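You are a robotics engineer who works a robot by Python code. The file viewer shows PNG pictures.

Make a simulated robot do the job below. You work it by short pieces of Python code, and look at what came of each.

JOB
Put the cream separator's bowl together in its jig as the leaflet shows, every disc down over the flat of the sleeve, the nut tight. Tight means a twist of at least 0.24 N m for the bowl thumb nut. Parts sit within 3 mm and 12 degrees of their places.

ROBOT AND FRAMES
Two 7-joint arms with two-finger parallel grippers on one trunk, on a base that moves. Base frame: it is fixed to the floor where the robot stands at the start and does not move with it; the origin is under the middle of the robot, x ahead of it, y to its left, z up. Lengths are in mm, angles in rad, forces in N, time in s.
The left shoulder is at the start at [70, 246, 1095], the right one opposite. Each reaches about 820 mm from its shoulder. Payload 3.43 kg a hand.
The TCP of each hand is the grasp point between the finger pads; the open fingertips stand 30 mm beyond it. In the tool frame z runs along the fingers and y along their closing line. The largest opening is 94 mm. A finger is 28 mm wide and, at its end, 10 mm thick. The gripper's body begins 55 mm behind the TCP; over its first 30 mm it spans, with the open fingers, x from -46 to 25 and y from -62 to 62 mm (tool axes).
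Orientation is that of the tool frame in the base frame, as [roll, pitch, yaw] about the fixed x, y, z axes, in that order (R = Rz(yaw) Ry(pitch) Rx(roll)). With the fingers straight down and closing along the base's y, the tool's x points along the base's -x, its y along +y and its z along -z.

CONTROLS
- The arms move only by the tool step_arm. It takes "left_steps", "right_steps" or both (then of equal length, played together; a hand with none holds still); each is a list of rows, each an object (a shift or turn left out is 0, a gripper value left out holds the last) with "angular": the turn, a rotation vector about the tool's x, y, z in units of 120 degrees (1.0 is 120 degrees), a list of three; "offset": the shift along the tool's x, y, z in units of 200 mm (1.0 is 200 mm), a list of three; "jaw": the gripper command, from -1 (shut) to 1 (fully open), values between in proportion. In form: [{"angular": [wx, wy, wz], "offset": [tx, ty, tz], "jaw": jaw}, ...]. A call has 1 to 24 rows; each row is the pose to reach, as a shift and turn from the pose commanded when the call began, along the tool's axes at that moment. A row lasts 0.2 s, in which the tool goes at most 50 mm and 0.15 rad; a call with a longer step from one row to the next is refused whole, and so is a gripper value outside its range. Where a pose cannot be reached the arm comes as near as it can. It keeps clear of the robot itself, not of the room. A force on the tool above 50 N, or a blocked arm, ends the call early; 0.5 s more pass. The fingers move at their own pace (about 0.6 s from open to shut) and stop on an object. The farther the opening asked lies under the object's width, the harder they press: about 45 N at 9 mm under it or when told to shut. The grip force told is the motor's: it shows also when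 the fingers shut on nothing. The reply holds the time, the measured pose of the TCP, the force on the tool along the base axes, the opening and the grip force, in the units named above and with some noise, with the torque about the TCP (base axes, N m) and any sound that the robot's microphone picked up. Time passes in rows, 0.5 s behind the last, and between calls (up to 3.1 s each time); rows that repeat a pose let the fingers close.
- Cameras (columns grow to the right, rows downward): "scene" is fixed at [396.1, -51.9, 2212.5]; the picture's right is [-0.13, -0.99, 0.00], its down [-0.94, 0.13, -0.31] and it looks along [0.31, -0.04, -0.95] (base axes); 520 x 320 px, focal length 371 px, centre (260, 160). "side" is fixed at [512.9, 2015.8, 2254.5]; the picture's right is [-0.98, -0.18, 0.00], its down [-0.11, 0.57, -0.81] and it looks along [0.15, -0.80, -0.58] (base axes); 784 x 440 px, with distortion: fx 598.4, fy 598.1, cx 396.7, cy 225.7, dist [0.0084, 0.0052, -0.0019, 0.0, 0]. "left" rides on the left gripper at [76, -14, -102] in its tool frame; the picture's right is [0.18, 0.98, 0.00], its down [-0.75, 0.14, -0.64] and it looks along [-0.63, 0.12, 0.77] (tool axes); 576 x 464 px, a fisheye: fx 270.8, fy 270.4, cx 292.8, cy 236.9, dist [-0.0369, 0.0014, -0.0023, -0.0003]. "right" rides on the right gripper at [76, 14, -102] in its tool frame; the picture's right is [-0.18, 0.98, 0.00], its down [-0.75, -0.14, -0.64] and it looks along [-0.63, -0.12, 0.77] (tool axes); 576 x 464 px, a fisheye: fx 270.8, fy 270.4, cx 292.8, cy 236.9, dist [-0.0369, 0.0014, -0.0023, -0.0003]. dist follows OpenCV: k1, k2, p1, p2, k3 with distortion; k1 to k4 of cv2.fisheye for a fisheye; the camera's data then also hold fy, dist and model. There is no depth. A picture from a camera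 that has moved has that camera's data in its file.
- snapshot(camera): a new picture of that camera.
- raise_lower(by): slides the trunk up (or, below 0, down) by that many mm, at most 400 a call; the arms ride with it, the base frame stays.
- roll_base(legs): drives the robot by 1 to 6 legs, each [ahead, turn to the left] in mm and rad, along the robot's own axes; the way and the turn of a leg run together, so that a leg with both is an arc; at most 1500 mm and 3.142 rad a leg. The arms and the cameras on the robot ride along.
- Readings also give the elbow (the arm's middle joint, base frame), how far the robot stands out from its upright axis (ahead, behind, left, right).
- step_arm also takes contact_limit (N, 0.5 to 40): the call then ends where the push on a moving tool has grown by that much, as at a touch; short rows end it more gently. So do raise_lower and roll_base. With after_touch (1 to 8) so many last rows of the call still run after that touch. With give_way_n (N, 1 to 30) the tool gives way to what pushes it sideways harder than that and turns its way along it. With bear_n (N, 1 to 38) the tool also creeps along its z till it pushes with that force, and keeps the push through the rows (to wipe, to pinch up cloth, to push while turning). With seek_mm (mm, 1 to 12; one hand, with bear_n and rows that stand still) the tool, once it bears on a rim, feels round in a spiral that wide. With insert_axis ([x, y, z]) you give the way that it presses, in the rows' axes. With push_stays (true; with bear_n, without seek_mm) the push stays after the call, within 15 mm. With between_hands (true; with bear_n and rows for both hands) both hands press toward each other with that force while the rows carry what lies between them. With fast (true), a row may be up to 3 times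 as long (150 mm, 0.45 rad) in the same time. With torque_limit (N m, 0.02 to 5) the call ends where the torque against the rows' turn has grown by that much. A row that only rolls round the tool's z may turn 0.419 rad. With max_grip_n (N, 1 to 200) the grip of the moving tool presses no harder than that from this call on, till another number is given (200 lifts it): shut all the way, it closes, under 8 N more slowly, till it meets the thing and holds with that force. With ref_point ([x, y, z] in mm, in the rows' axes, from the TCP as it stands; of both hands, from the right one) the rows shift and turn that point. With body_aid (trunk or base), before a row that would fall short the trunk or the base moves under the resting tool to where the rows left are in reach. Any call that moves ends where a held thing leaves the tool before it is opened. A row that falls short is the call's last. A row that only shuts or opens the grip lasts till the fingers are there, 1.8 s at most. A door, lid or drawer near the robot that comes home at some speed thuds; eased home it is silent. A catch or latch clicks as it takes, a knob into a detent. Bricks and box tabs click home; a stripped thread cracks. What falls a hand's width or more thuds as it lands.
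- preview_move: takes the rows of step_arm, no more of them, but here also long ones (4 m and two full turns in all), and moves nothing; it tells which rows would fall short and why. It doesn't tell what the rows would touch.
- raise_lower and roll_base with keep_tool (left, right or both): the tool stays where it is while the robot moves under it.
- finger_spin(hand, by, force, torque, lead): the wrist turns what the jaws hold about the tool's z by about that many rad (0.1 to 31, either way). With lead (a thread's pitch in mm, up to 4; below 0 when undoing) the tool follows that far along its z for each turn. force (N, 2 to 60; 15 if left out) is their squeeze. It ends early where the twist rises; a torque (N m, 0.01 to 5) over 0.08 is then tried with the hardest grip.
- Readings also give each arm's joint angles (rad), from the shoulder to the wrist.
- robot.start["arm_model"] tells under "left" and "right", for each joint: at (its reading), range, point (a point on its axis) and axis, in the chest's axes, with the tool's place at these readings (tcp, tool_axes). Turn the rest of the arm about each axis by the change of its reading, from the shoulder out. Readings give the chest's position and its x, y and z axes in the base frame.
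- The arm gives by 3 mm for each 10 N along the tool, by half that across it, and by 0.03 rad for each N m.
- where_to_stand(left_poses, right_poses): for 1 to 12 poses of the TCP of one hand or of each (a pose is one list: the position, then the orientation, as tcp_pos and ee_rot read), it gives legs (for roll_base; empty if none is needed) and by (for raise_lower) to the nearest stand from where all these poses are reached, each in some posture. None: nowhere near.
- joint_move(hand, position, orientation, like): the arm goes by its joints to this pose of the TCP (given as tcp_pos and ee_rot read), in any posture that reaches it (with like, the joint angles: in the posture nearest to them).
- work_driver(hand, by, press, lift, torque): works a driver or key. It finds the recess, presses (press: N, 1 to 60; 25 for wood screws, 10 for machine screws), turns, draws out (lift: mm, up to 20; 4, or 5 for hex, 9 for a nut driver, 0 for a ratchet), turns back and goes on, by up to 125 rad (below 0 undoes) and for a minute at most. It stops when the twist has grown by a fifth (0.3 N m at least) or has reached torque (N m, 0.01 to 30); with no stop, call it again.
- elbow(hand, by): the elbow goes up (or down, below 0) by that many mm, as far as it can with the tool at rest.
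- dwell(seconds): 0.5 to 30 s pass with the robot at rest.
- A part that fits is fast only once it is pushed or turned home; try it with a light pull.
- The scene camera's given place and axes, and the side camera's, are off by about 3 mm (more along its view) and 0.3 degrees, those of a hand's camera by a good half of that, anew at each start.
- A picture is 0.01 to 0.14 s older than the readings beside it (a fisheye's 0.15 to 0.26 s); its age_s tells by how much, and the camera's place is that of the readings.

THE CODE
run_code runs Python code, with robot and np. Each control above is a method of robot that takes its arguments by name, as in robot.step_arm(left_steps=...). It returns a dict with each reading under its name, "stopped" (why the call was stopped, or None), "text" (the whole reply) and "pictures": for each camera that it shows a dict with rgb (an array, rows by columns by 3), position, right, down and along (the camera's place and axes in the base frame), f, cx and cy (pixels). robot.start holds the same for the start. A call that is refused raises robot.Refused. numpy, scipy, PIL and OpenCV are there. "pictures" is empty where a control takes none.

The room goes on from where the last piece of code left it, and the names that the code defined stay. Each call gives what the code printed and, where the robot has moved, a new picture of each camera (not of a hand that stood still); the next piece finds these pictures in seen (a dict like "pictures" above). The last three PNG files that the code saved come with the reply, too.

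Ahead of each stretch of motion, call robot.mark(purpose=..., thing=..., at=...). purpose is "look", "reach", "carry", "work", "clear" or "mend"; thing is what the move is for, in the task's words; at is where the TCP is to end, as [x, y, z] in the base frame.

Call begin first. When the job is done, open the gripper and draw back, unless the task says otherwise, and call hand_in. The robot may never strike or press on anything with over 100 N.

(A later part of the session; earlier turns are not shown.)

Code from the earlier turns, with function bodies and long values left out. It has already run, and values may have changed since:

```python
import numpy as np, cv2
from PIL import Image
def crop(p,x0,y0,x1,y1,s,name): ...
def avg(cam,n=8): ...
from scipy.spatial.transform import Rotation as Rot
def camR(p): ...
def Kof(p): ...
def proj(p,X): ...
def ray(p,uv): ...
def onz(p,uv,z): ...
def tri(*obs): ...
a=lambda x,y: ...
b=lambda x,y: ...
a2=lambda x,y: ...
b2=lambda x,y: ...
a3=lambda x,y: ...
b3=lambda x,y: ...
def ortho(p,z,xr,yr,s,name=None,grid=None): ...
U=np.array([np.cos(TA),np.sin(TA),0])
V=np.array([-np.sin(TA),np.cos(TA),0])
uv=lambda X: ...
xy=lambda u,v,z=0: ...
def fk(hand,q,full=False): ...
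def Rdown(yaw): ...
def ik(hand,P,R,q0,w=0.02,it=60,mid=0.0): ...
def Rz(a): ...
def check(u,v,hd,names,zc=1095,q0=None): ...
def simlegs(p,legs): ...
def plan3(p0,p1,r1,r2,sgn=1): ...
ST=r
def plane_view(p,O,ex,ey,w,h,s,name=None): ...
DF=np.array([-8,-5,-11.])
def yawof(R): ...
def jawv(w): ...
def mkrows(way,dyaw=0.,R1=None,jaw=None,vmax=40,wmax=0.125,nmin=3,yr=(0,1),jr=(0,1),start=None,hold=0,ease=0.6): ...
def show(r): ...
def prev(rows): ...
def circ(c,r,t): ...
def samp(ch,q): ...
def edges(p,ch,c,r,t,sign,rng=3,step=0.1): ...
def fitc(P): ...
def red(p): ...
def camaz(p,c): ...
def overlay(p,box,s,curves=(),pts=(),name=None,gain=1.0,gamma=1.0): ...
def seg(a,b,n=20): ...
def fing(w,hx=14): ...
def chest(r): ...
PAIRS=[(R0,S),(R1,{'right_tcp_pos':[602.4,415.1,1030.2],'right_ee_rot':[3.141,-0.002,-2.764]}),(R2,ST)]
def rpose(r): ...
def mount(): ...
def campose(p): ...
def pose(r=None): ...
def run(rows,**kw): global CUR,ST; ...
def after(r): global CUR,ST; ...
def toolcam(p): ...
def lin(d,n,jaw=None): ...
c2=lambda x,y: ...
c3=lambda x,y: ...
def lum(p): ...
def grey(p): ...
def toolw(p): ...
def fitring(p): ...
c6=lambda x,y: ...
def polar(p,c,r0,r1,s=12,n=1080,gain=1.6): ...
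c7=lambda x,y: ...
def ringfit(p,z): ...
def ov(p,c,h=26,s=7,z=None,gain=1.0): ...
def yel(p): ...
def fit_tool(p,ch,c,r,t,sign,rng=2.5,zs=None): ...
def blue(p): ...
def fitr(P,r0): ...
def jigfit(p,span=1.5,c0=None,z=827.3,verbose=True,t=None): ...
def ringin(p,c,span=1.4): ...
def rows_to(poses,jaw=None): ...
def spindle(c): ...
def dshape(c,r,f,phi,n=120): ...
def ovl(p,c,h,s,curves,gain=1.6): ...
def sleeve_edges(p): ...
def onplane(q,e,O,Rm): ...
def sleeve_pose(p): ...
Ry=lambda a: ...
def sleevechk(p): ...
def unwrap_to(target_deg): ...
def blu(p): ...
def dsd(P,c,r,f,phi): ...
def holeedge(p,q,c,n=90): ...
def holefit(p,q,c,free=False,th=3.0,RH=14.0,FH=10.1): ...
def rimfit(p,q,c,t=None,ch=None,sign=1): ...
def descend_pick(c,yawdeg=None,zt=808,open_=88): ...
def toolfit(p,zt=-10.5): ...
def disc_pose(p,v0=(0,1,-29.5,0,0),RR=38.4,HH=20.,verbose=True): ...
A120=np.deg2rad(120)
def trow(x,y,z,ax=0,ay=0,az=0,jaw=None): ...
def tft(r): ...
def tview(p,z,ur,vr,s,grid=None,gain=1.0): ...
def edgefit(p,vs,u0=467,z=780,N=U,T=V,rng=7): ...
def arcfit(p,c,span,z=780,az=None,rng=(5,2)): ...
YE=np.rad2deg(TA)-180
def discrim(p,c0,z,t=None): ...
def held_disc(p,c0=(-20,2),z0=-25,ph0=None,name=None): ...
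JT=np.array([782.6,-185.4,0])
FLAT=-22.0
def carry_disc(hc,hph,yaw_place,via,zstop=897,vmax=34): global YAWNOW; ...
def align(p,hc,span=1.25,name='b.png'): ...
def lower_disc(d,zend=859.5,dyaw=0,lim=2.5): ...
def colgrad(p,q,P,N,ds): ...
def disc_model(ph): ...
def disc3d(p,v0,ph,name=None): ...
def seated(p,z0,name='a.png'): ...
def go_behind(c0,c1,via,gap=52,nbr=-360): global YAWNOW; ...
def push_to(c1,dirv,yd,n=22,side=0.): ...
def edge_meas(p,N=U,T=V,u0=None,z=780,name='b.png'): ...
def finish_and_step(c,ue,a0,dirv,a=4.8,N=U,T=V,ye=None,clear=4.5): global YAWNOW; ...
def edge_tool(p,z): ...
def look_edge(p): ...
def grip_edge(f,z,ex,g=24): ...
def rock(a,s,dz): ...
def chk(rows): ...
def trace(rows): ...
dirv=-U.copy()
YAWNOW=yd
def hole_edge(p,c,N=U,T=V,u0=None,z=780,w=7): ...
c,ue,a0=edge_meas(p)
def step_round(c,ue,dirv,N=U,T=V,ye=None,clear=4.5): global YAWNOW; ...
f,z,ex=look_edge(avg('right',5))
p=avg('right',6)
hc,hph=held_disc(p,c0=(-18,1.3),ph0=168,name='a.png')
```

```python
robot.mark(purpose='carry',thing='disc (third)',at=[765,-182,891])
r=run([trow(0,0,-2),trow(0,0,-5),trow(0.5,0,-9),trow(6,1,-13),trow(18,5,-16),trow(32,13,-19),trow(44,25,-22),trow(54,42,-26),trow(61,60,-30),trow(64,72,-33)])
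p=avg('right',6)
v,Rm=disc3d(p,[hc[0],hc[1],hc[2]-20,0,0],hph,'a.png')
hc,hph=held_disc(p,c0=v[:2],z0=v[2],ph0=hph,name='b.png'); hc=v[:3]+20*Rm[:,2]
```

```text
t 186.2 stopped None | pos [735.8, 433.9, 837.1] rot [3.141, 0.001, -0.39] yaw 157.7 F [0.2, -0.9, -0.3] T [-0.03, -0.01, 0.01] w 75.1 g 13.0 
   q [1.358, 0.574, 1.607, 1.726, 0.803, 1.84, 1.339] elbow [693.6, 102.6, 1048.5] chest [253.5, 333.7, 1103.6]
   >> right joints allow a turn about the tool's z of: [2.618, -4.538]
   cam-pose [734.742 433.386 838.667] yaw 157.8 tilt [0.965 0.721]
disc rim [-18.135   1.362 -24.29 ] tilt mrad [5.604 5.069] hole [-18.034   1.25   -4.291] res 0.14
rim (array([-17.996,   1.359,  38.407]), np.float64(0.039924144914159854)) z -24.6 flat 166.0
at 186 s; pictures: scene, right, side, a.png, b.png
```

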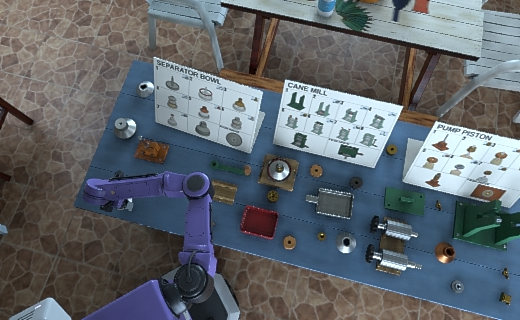

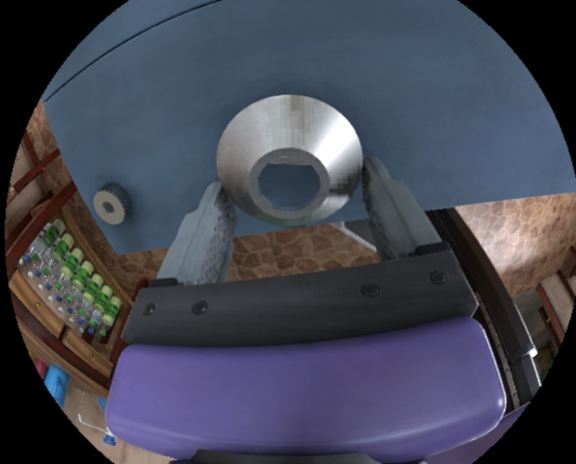

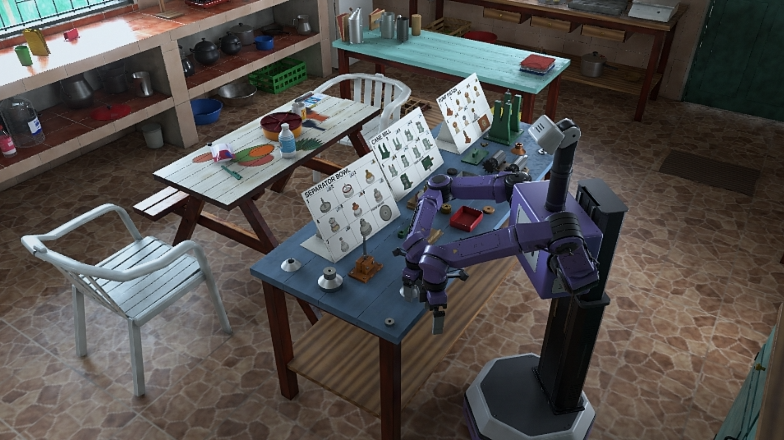

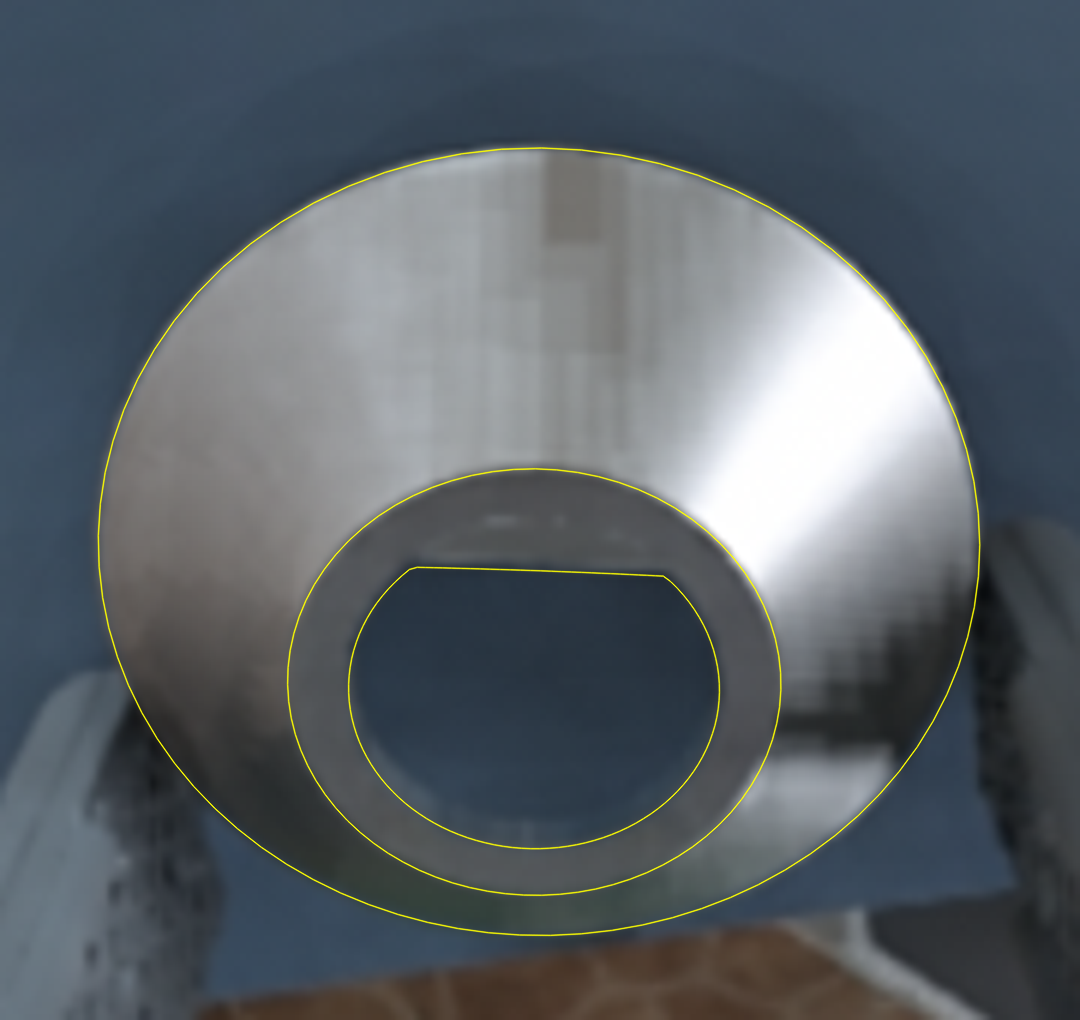

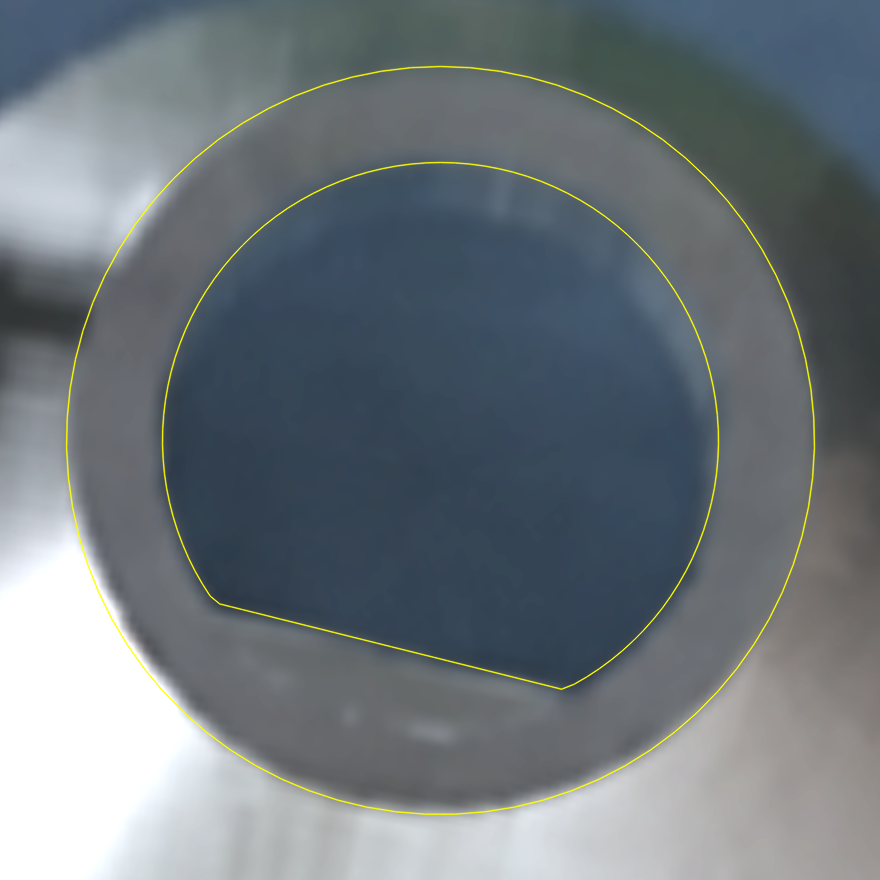

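```python
ps=avg('scene',3)
for px,z in (((273,147),780),((368,172),780),((287,80),1040),((398,103),1040),((262,112),780),((250,152),780),((265,92),1040)):
    X=onz(ps,np.array([px],float),z+11)[0]+DF; print(px,np.round(uv(X)))
print('jig',uv(JT))
hph=166.5; yaw_place=FLAT-hph
Rg=Rdown(np.deg2rad(yaw_place)); T=JT-Rg@np.array([-hc[0],hc[1]-1.6,0]); print(T,uv(T),uv(T+Rg@[76,14,0]))
rows=mkrows([[740,200,890],[752,-20,942],T+[-3,22,950],T+[0,0,944],T+[0,0,925],T+[0,0,893]],unwrap_to(yaw_place),vmax=36,yr=(0.02,0.8))
chk(rows); _=prev(rows)
```

```text
(273, 147) [ 489. 1170.  892.]
(368, 172) [404. 966. 736.]
(287, 80) [ 572. 1366. 1043.]
(398, 103) [ 495. 1182.  902.]
(262, 112) [ 578. 1380. 1053.]
(250, 152) [ 485. 1158.  883.]
(265, 92) [ 552. 1318. 1006.]
jig [794.638 124.042   0.   ]
[ 764.713 -183.081    0.   ] [777.2   119.431   0.   ] [854.354 123.829   0.   ]
24 rows, max step 36.9 mm 0.017 rad
24 rows: every row is in reach
at 186 s; pictures: scene, side
```

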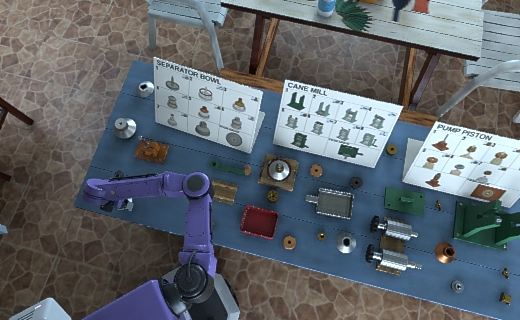

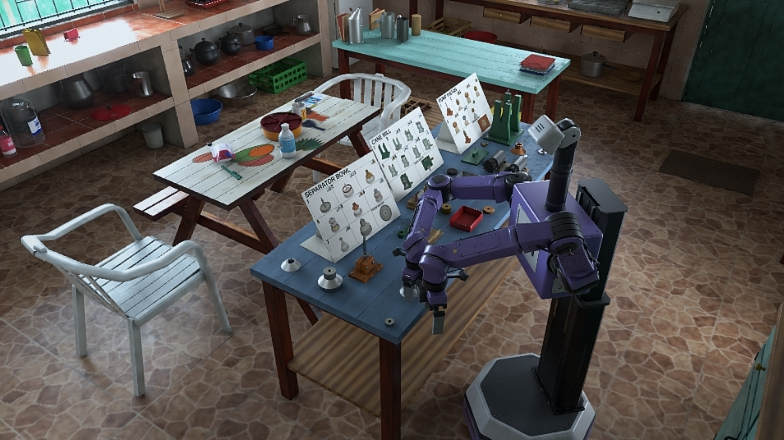

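```python
for px,z in (((273,147),780),((368,172),780),((287,80),1040),((398,103),1040),((250,152),780),((265,92),1040)):
    X=np.array(onz(ps,np.array([px],float),z+11)).reshape(-1)[:3]+DF; print(px,np.round(uv(X)))
```

```text
(273, 147) [896. 172. 780.]
(368, 172) [ 888. -221.  780.]
(287, 80) [1060.  170. 1040.]
(398, 103) [1068. -223. 1040.]
(250, 152) [852. 257. 780.]
(265, 92) [ 994.  234. 1040.]
at 186 s; pictures: none, as the robot has not moved
```

```python
r=run(rows); YAWNOW=yaw_place
p=avg('right',8)
v,Rm=disc3d(p,[hc[0],hc[1],hc[2]-20,0,0],hph,'a.png'); hc=v[:3]+20*Rm[:,2]
h,jc=align(p,hc)
```

```text
t 191.6 stopped None | pos [764.8, -182.0, 893.0] rot [3.137, 0.002, -0.149] yaw 171.5 F [0.2, 0.0, -0.6] T [-0.02, 0.01, 0.02] w 75.1 g 12.9 
   q [1.456, 1.976, 1.592, 1.621, 1.047, 1.794, -0.386] elbow [434.1, -158.3, 1111.7] chest [252.9, 333.9, 1100.7]
   >> right joints allow a turn about the tool's z of: [3.491, -2.618]
   cam-pose [ 763.743 -184.171  892.828] yaw 171.4 tilt [-1.828 -4.276]
disc rim [-18.131   1.345 -24.267] tilt mrad [ 3.952 -1.633] hole [-18.164   1.266  -4.267] res 0.14
jig free (array([ 782.945, -187.438,   49.166]), np.float64(0.06665986359607601)) fixed r [ 781.994 -187.086  827.3  ]
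hole [ 781.507 -188.149  888.546] off [-0.487 -1.062] in tool [-0.323  1.123]
at 192 s; pictures: scene, right, side, a.png, b.png
```

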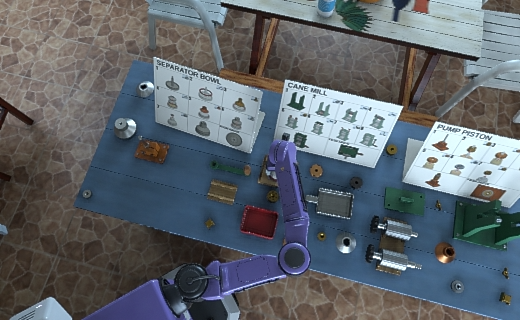

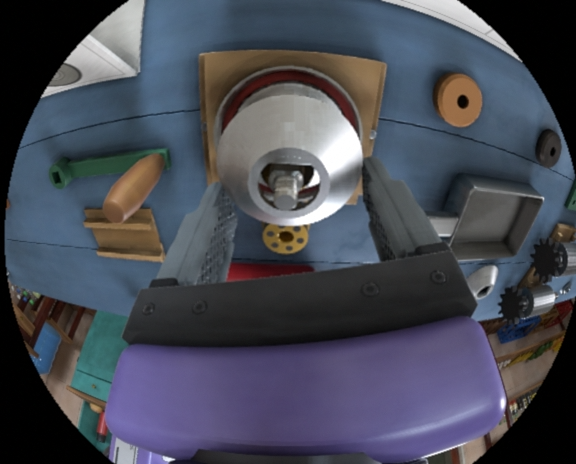

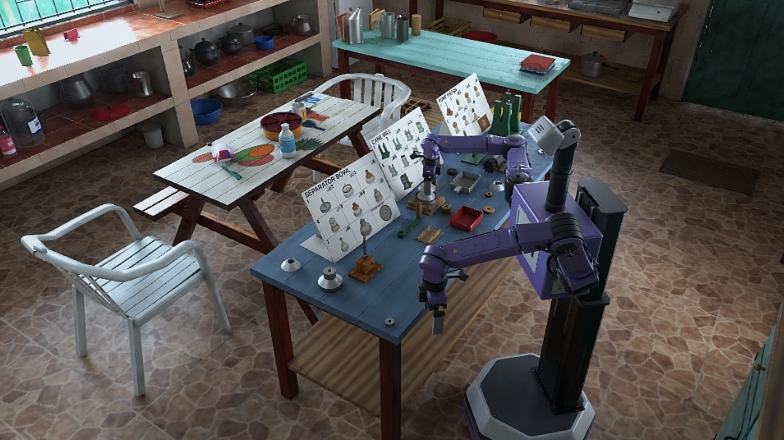

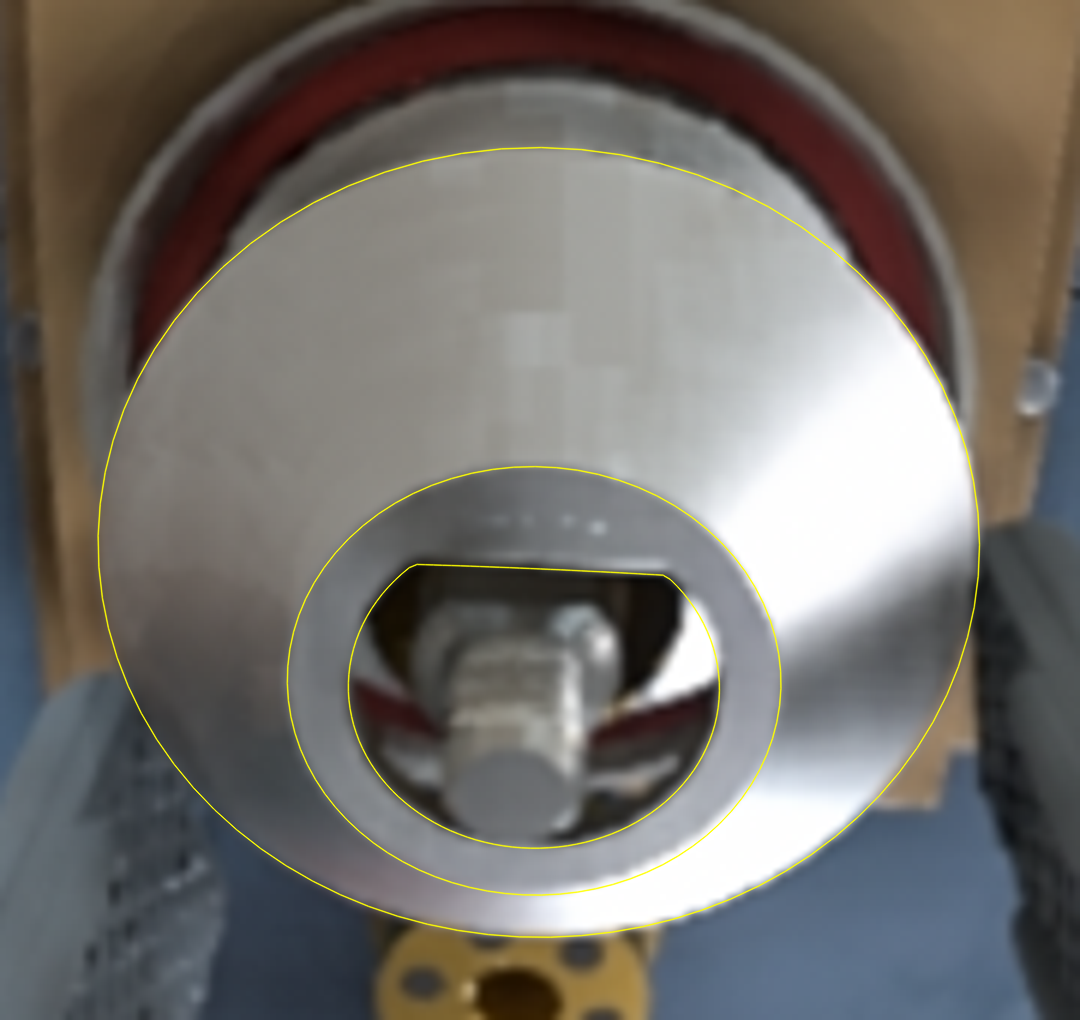

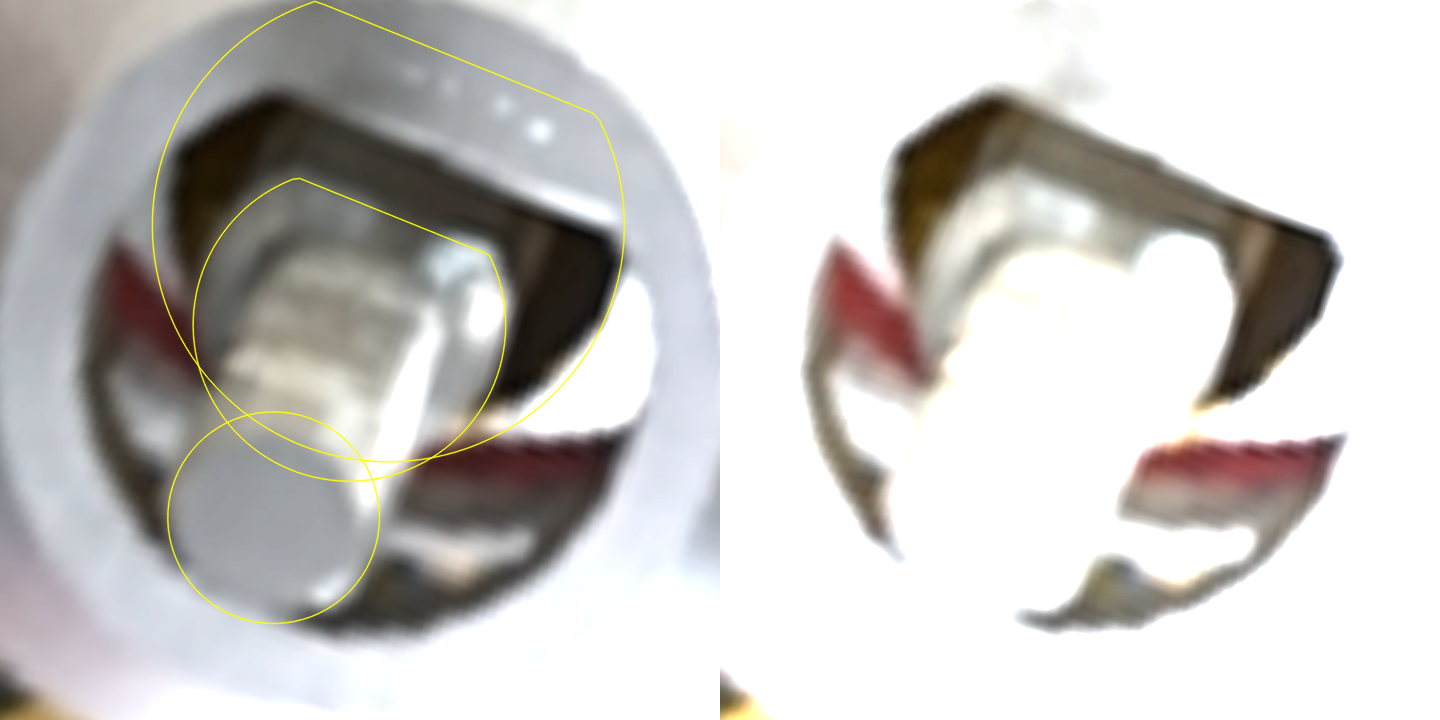

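```python
def enter(dx,dy,hz,dyaw=0,lim=3.0,zs=875.9):
    P,R=pose(); z1=zs+3-hz; Rg=Rz(np.deg2rad(dyaw))@R; ex=R[:,0]*[1,1,0]; d=(R[:,0]*dx+R[:,1]*dy)*[1,1,0]
    seq=[(0.7,0,P[2]-2),(1,0,(P[2]-2+z1+2.5)/2),(1,0,z1+2.5),(1,0,z1+0.8),(1,0.1,z1-0.7),(1,0.7,z1-2.1),(1,1.2,z1-3.5),(1,1.2,z1-5),(1,0.8,z1-7)]
    return run(rows_to([(np.r_[(P+d*g+ex*s)[:2],z],Rg) for g,s,z in seq]),contact_limit=lim)
def state(p,v0,ph,name='a.png',span=1.2):
    v,Rm=disc3d(p,v0,ph,name); P,R=pose(); Rw=R@np.diag([-1,1,-1.]); jc=jigfit(p,span,verbose=False)
    h=P+Rw@(v[:3]+17*Rm[:,2]); print('hole under',h,'off tool',R[:2,:2].T@(h-jc)[:2],'axis',Rw@Rm[:,2],'rim',P+Rw@v[:3]); return v,Rm
robot.mark(purpose='carry',thing='disc (third) over the sleeve flat',at=[765,-183,861])
r=enter(0.7,-0.7,hc[2])
p=avg('right',6); v,Rm=state(p,v,hph)
```

```text
t 193.9 stopped None | pos [767.7, -182.4, 874.6] rot [3.137, 0.002, -0.149] yaw 171.5 F [-0.3, 0.6, -0.5] T [0.02, 0.03, 0.01] w 75.1 g 13.2 
   q [1.473, 1.958, 1.532, 1.606, 1.066, 1.735, -0.36] elbow [437.4, -159.2, 1106.8] chest [252.8, 333.8, 1100.7]
   >> right joints allow a turn about the tool's z of: [3.491, -2.618]
   cam-pose [ 767.279 -183.124  874.917] yaw 171.5 tilt [-0.354 -4.378]
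disc rim [-18.283   1.335 -23.892] tilt mrad [3.465 2.105] hole [-18.241   1.265  -3.892] res 0.18
hole under [ 785.133 -187.126  868.036] off tool [2.047 0.352] axis [-0.001  0.008  1.   ] rim [ 785.153 -187.264  851.037]
at 194 s; pictures: scene, right, side, a.png
```

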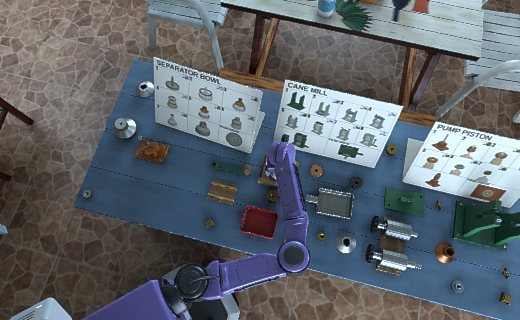

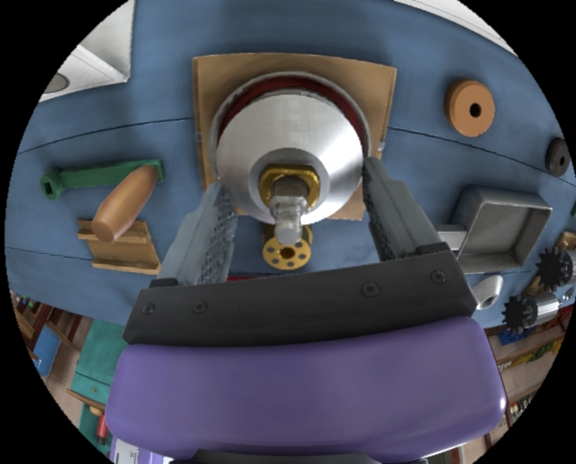

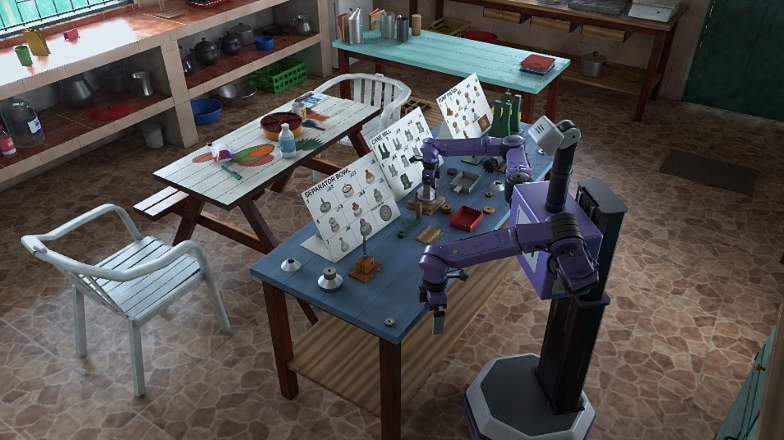

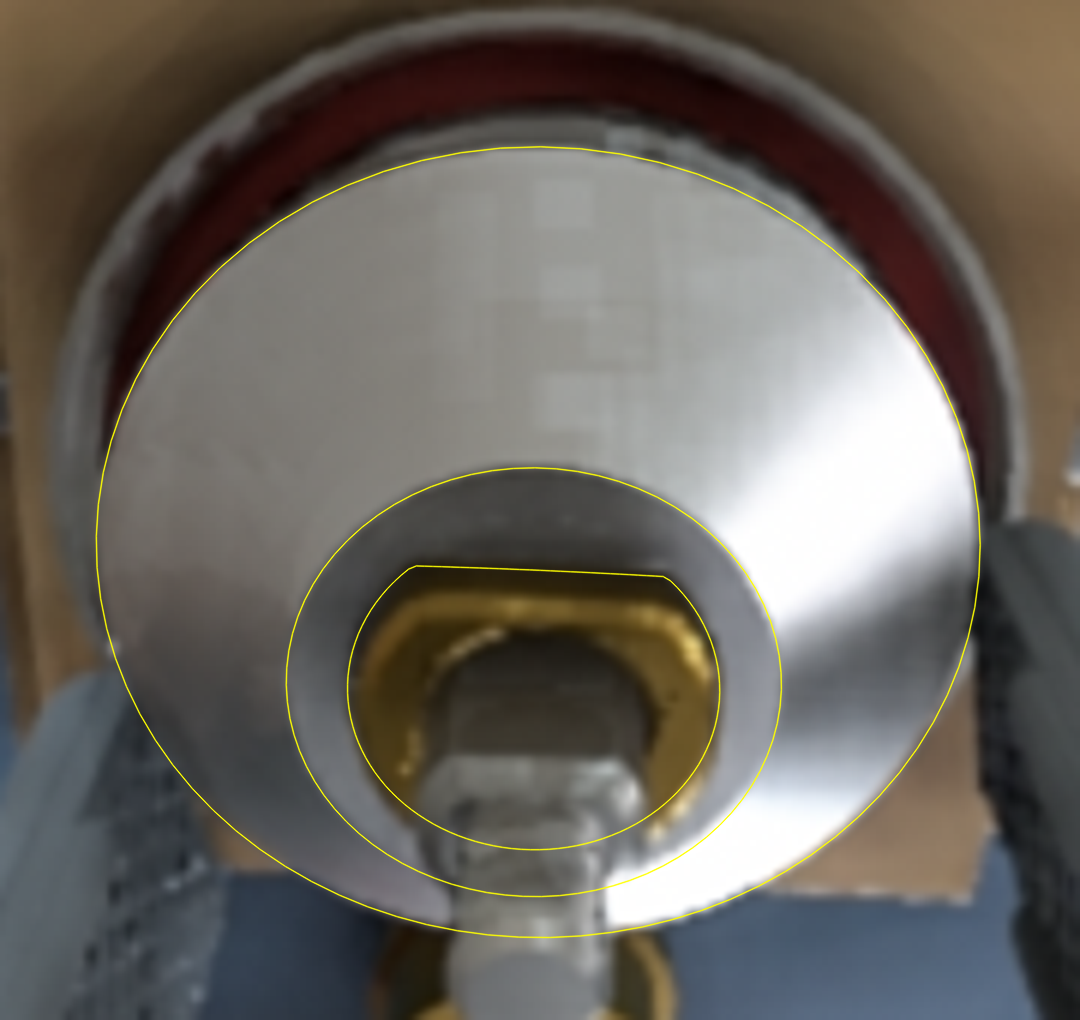

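```python
def down_release(zend,back=0.8,jaw=86):
    P,R=pose(); ex=R[:,0]*[1,1,0]; n=max(3,int((P[2]-zend)/3.2)+1)
    r=run(rows_to([(np.r_[(P-ex*back*min(1,(i+1)/3))[:2],P[2]+(zend-P[2])*(i+1)/n],R) for i in range(n)]),contact_limit=3.5)
    return r
r=down_release(859.8)
p=avg('right',4); v,Rm=state(p,v,hph,None)
if r['stopped'] is None and abs(v[4])<0.1:
    robot.mark(purpose='clear',thing='disc (third)',at=[float(k) for k in pose()[0]])
    r=run([{'jaw':jawv(86)}]); p=avg('right',8); c=seated(p,833.3)
```

```text
t 195.4 stopped None | pos [767.3, -182.3, 859.5] rot [3.137, 0.002, -0.149] yaw 171.5 F [-0.3, 0.0, -0.3] T [-0.01, 0.02, 0.01] w 75.1 g 13.0 
   q [1.484, 1.953, 1.485, 1.604, 1.08, 1.686, -0.337] elbow [437.5, -157.0, 1106.8] chest [253.0, 333.8, 1100.7]
   >> right joints allow a turn about the tool's z of: [4.363, -2.618]
   cam-pose [ 767.154 -182.064  860.446] yaw 171.4 tilt [-1.826 -3.548]
disc rim [-18.536   1.466 -23.372] tilt mrad [4.167 5.936] hole [-18.417   1.382  -3.373] res 0.19
hole under [ 785.161 -186.223  854.055] off tool [ 1.617 -0.007] axis [-0.003  0.009  1.   ] rim [ 785.219 -186.368  837.056]
t 196.0 stopped None | pos [767.5, -183.0, 860.6] rot [-3.139, 0.003, -0.149] yaw 171.5 F [-0.5, -0.6, -0.1] T [0.03, 0.03, -0.01] w 86.0 g 0.1 
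   q [1.487, 1.953, 1.485, 1.597, 1.089, 1.688, -0.344] elbow [437.5, -157.0, 1106.8] chest [252.9, 333.8, 1100.7]
   >> right joints allow a turn about the tool's z of: [4.363, -2.618]
   cam-pose [ 767.994 -181.967  860.167] yaw 171.4 tilt [-0.546  4.97 ]
jig free (array([ 784.759, -185.794,   49.557]), np.float64(0.0613476432715494)) fixed r [ 784.252 -185.596  827.3  ]
disc rim [-18.532   1.532 -26.658] tilt mrad [9.861 4.721] hole [-18.438   1.335  -6.659] res 0.18
seated rim at [ 786.072 -186.126  833.478] off [ 1.821 -0.53 ] axis [-0.003  0.005  1.   ]
at 196 s; pictures: scene, right, side, a.png
```

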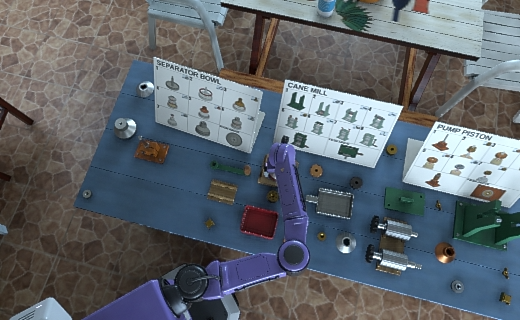

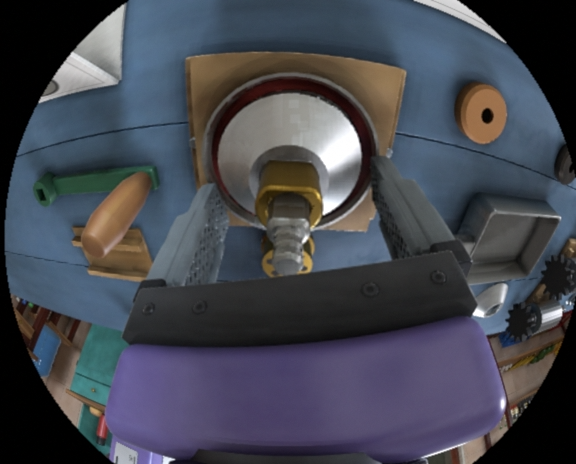

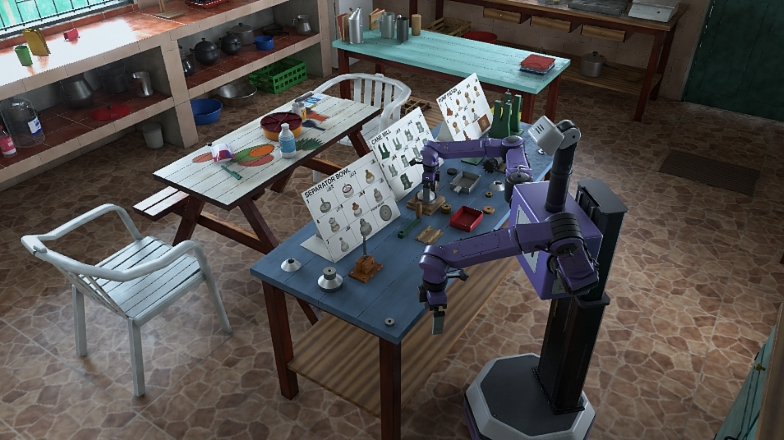

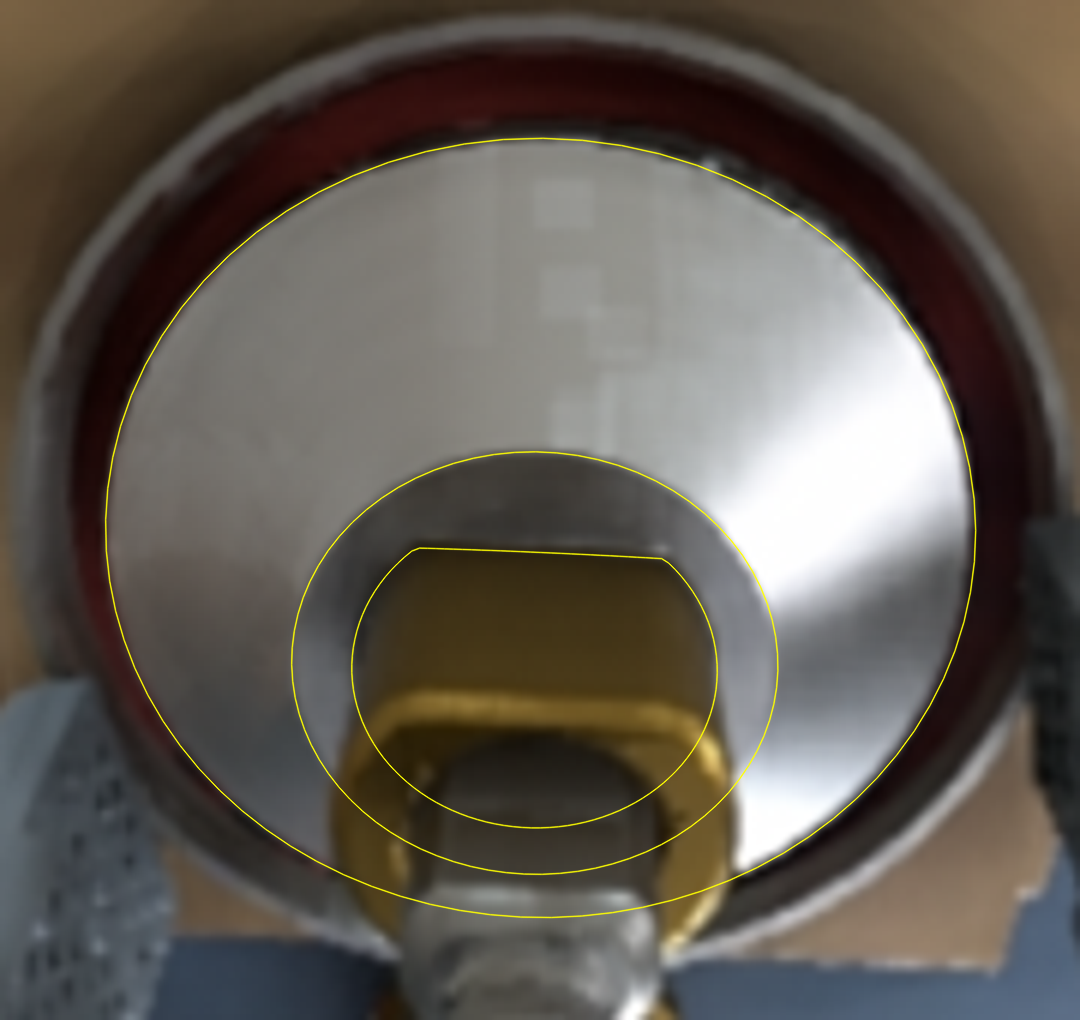

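```python
P,R=pose()
def prevposes(ps_):
    rows=[]; P0,R0=pose()
    for X,y in ps_:
        Rg=Rdown(np.deg2rad(y)); rv=Rot.from_matrix(R0.T@Rg).as_rotvec()
        rows.append({'offset':[float(k) for k in R0.T@(np.array(X,float)-P0)/200],'angular':[float(k) for k in rv/A120]})
    return prev(rows)
_=prevposes([(P+[0,0,85],-188.5),(xy(700,-60,930),-195),(xy(646,-184,850),-202),(xy(646,-184,812),-202),(xy(580,-184,812),-202),(xy(510,-184,812),-202),(xy(450,-184,805),-202)])
for X in (xy(646,-184,812),xy(510,-184,812),xy(450,-184,805)):
    B=np.array(ST['chest_pos'] if 'chest_pos' in ST else [252.9,333.8,1100.7]); Pr=Rz(0.381).T@(X-B)
    q,e,er=ik('right',Pr,Rdown(np.deg2rad(-202.2)-0.381),ST['right_joint angles'],mid=0.02); print(Pr,q,e,er)
print([ (j['range']) for j in robot.start['arm_model']['right']['joints']] if 'joints' in robot.start['arm_model']['right'] else robot.start['arm_model']['right'].keys())
```

```text
7 rows: every row is in reach
[ -22.313 -797.106 -288.7  ] [ 1.549  2.285  1.24   1.074  1.313  1.514 -0.914] 0.0010703092403100238 2.1979871085583283e-06
[-120.095 -702.582 -288.7  ] [ 1.095  2.546  1.063  1.469  1.881  1.072 -0.932] 7.542559178815666 0.016475921206714438
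[-163.233 -660.88  -295.7  ] [ 0.886  2.546  0.889  1.556  2.306  0.837 -1.135] 3.99026192749855 0.009623118107394652
dict_keys(['at', 'range', 'point', 'axis', 'slides', 'tcp', 'tool_axes'])
at 196 s; pictures: scene, side
```

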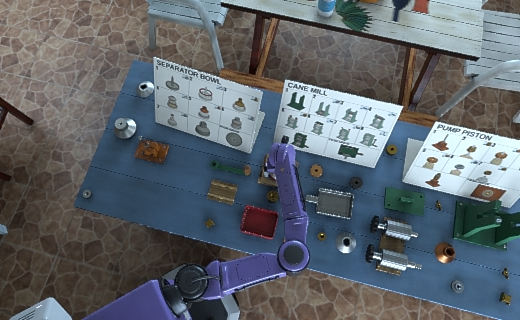

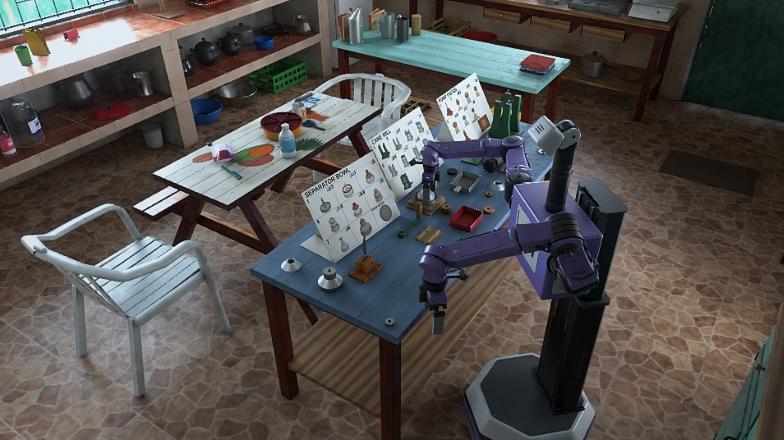

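```python
print(np.round(robot.start['arm_model']['right']['range'],2))
B=np.array([252.9,333.8,1100.7])
q=np.array(ST['right_joint angles'])
for X in (xy(700,-60,930),xy(646,-184,812),xy(580,-184,812),xy(510,-184,812),xy(450,-184,805)):
    Pr=Rz(0.381).T@(X-B)
    q,e,er=ik('right',Pr,Rdown(np.deg2rad(-202.2)-0.381),q,mid=0.002); print(np.round(uv(X)),q,'%.2f'%e,'elbow',np.round(uv(B+Rz(0.381)@fk('right',q,True)[2][3])))
cands=[pp for pp,rr in PAIRS if np.linalg.norm(pp['position'][:2]-np.array([481,-395]))<340 and pp['position'][2]>990]
print(len(cands),[np.round(pp['position']) for pp in cands])
ims=[tview(ps,791,(440,820),(-400,60),2,50)]
ims.append(tview(cands[-2] if len(cands)>1 else p,780,(440,820),(-400,60),2,50))
Image.fromarray(np.hstack(ims)).save('a.png')
```

```text
[[-1.15  2.97]
 [-0.4   2.57]
 [-2.57  2.57]
 [ 0.03  2.51]
 [-2.86  2.86]
 [-2.86  2.86]
 [-3.    3.  ]]
[700. -60. 930.] [ 1.408  2.315  1.639  1.486  1.099  1.851 -0.645] 0.00 elbow [ 368.  -11. 1131.]
[ 646. -184.  812.] [ 1.64   2.305  1.269  1.074  1.181  1.585 -0.934] 0.00 elbow [ 368.  -12. 1080.]
[ 580. -184.  812.] [ 1.59   2.526  1.288  1.302  1.172  1.554 -0.918] 0.00 elbow [ 304.  -14. 1088.]
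[ 510. -184.  812.] [ 1.106  2.546  1.068  1.469  1.863  1.081 -0.928] 9.99 elbow [ 308.   -1. 1189.]
[ 450. -184.  805.] [ 0.878  2.546  0.886  1.556  2.325  0.832 -1.144] 1.47 elbow [ 322.   16. 1231.]
1 [array([ 769., -243.,  998.])]
at 196 s; pictures: a.png
```

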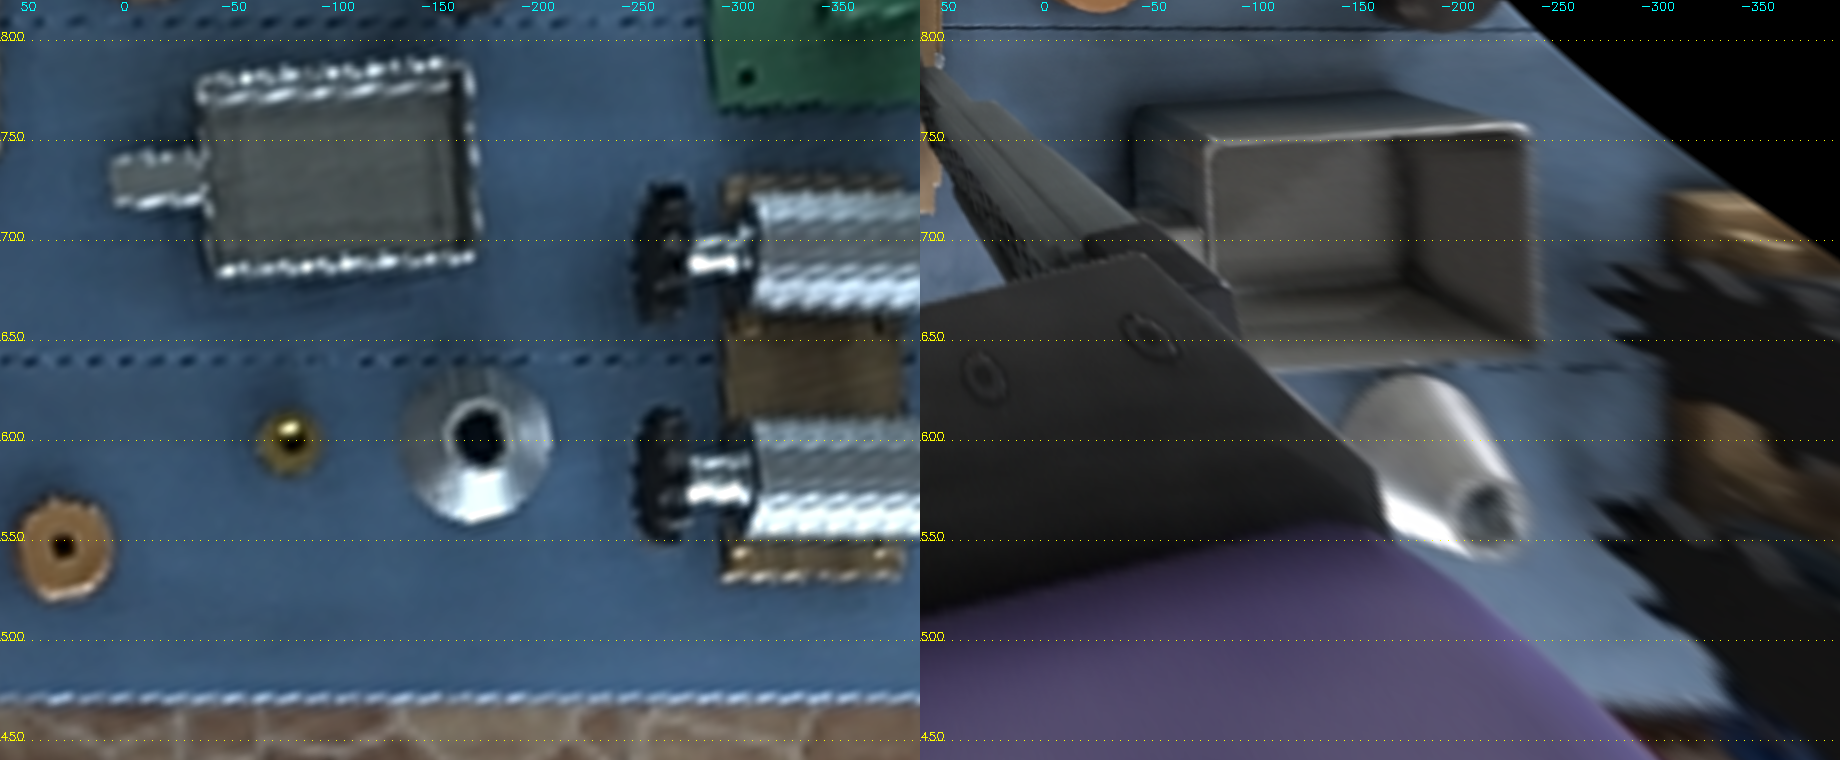

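```python
robot.mark(purpose='clear',thing='jig',at=[767,-183,948])
r=run([trow(0,0,-z) for z in (8,26,50,72,84,88)])
robot.mark(purpose='reach',thing='disc (fourth)',at=[float(k) for k in xy(646,-184,812.7)])
r=robot.roll_base(legs=[[0,-0.49]]); after(r); YAWNOW-=np.rad2deg(0.49)
print(r['text'])
p=avg('right',8); P,R=pose(); print(uv(P))
Image.fromarray(tview(p,780,(440,800),(-380,20),3,50,1.2)).save('a.png')
```

```text
t 197.7 stopped None | pos [767.1, -182.5, 946.4] rot [-3.139, 0.003, -0.149] yaw 171.5 F [0.2, -0.6, -0.1] T [0.03, 0.02, 0.02] w 86.0 g 0.1 
   q [1.405, 1.976, 1.768, 1.606, 0.993, 1.974, -0.482] elbow [434.7, -158.4, 1121.9] chest [252.8, 333.8, 1101.0]
   >> right joints allow a turn about the tool's z of: [4.189, -2.618]
   cam-pose [ 766.431 -183.954  947.39 ] yaw 171.4 tilt [-0.978  4.645]
t 200.1 stopped None | pos [463.6, -363.0, 946.8] rot [-3.139, 0.004, -0.64] yaw 143.3 F [0.5, 0.1, -0.7] T [0.0, -0.01, -0.02] w 86.0 g 0.2 
   q [1.407, 1.977, 1.768, 1.606, 0.991, 1.976, -0.483] elbow [181.7, -183.9, 1120.0] chest [252.7, 333.9, 1101.0]
   cam-pose [ 462.    -363.161  949.041] yaw 143.4 tilt [1.685 4.032]
time_s: 200.1
left_tcp_pos: [794.0, 543.3, 1054.0]
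left_ee_rot: [3.141, 0.0, 3.029]
left_force: [-1.1, -0.3, 0.8]
left_ft_torque: [0.0, -0.02, 0.05]
left_width: 94.3
left_grasp_force: 0.0
left_joint angles: [2.752, 0.354, 0.23, 1.658, -0.042, -1.41, 0.668]
left_elbow: [490.7, 650.0, 1345.6]
right_tcp_pos: [463.6, -363.0, 946.8]
right_ee_rot: [-3.139, 0.004, -0.64]
right_force: [0.5, 0.1, -0.7]
right_ft_torque: [0.0, -0.01, -0.02]
right_width: 86.0
right_grasp_force: 0.2
right_joint angles: [1.407, 1.977, 1.768, 1.606, 0.991, 1.976, -0.483]
right_elbow: [181.7, -183.9, 1120.0]
trunk travel left (down, up): [-681.0, 159.0]
robot x, y, heading: [247.9, 333.5, -0.109]
stands out: [573.0, 272.0, 408.0, 746.0]
chest position: [252.7, 333.9, 1101.0]
chest axes: [[0.9938, -0.1112, -0.0001], [0.1112, 0.9938, -0.0001], [0.0002, 0.0, 1.0]]
[ 564.969 -161.678  949.041]
at 200 s; pictures: scene, right, left, side, a.png
```

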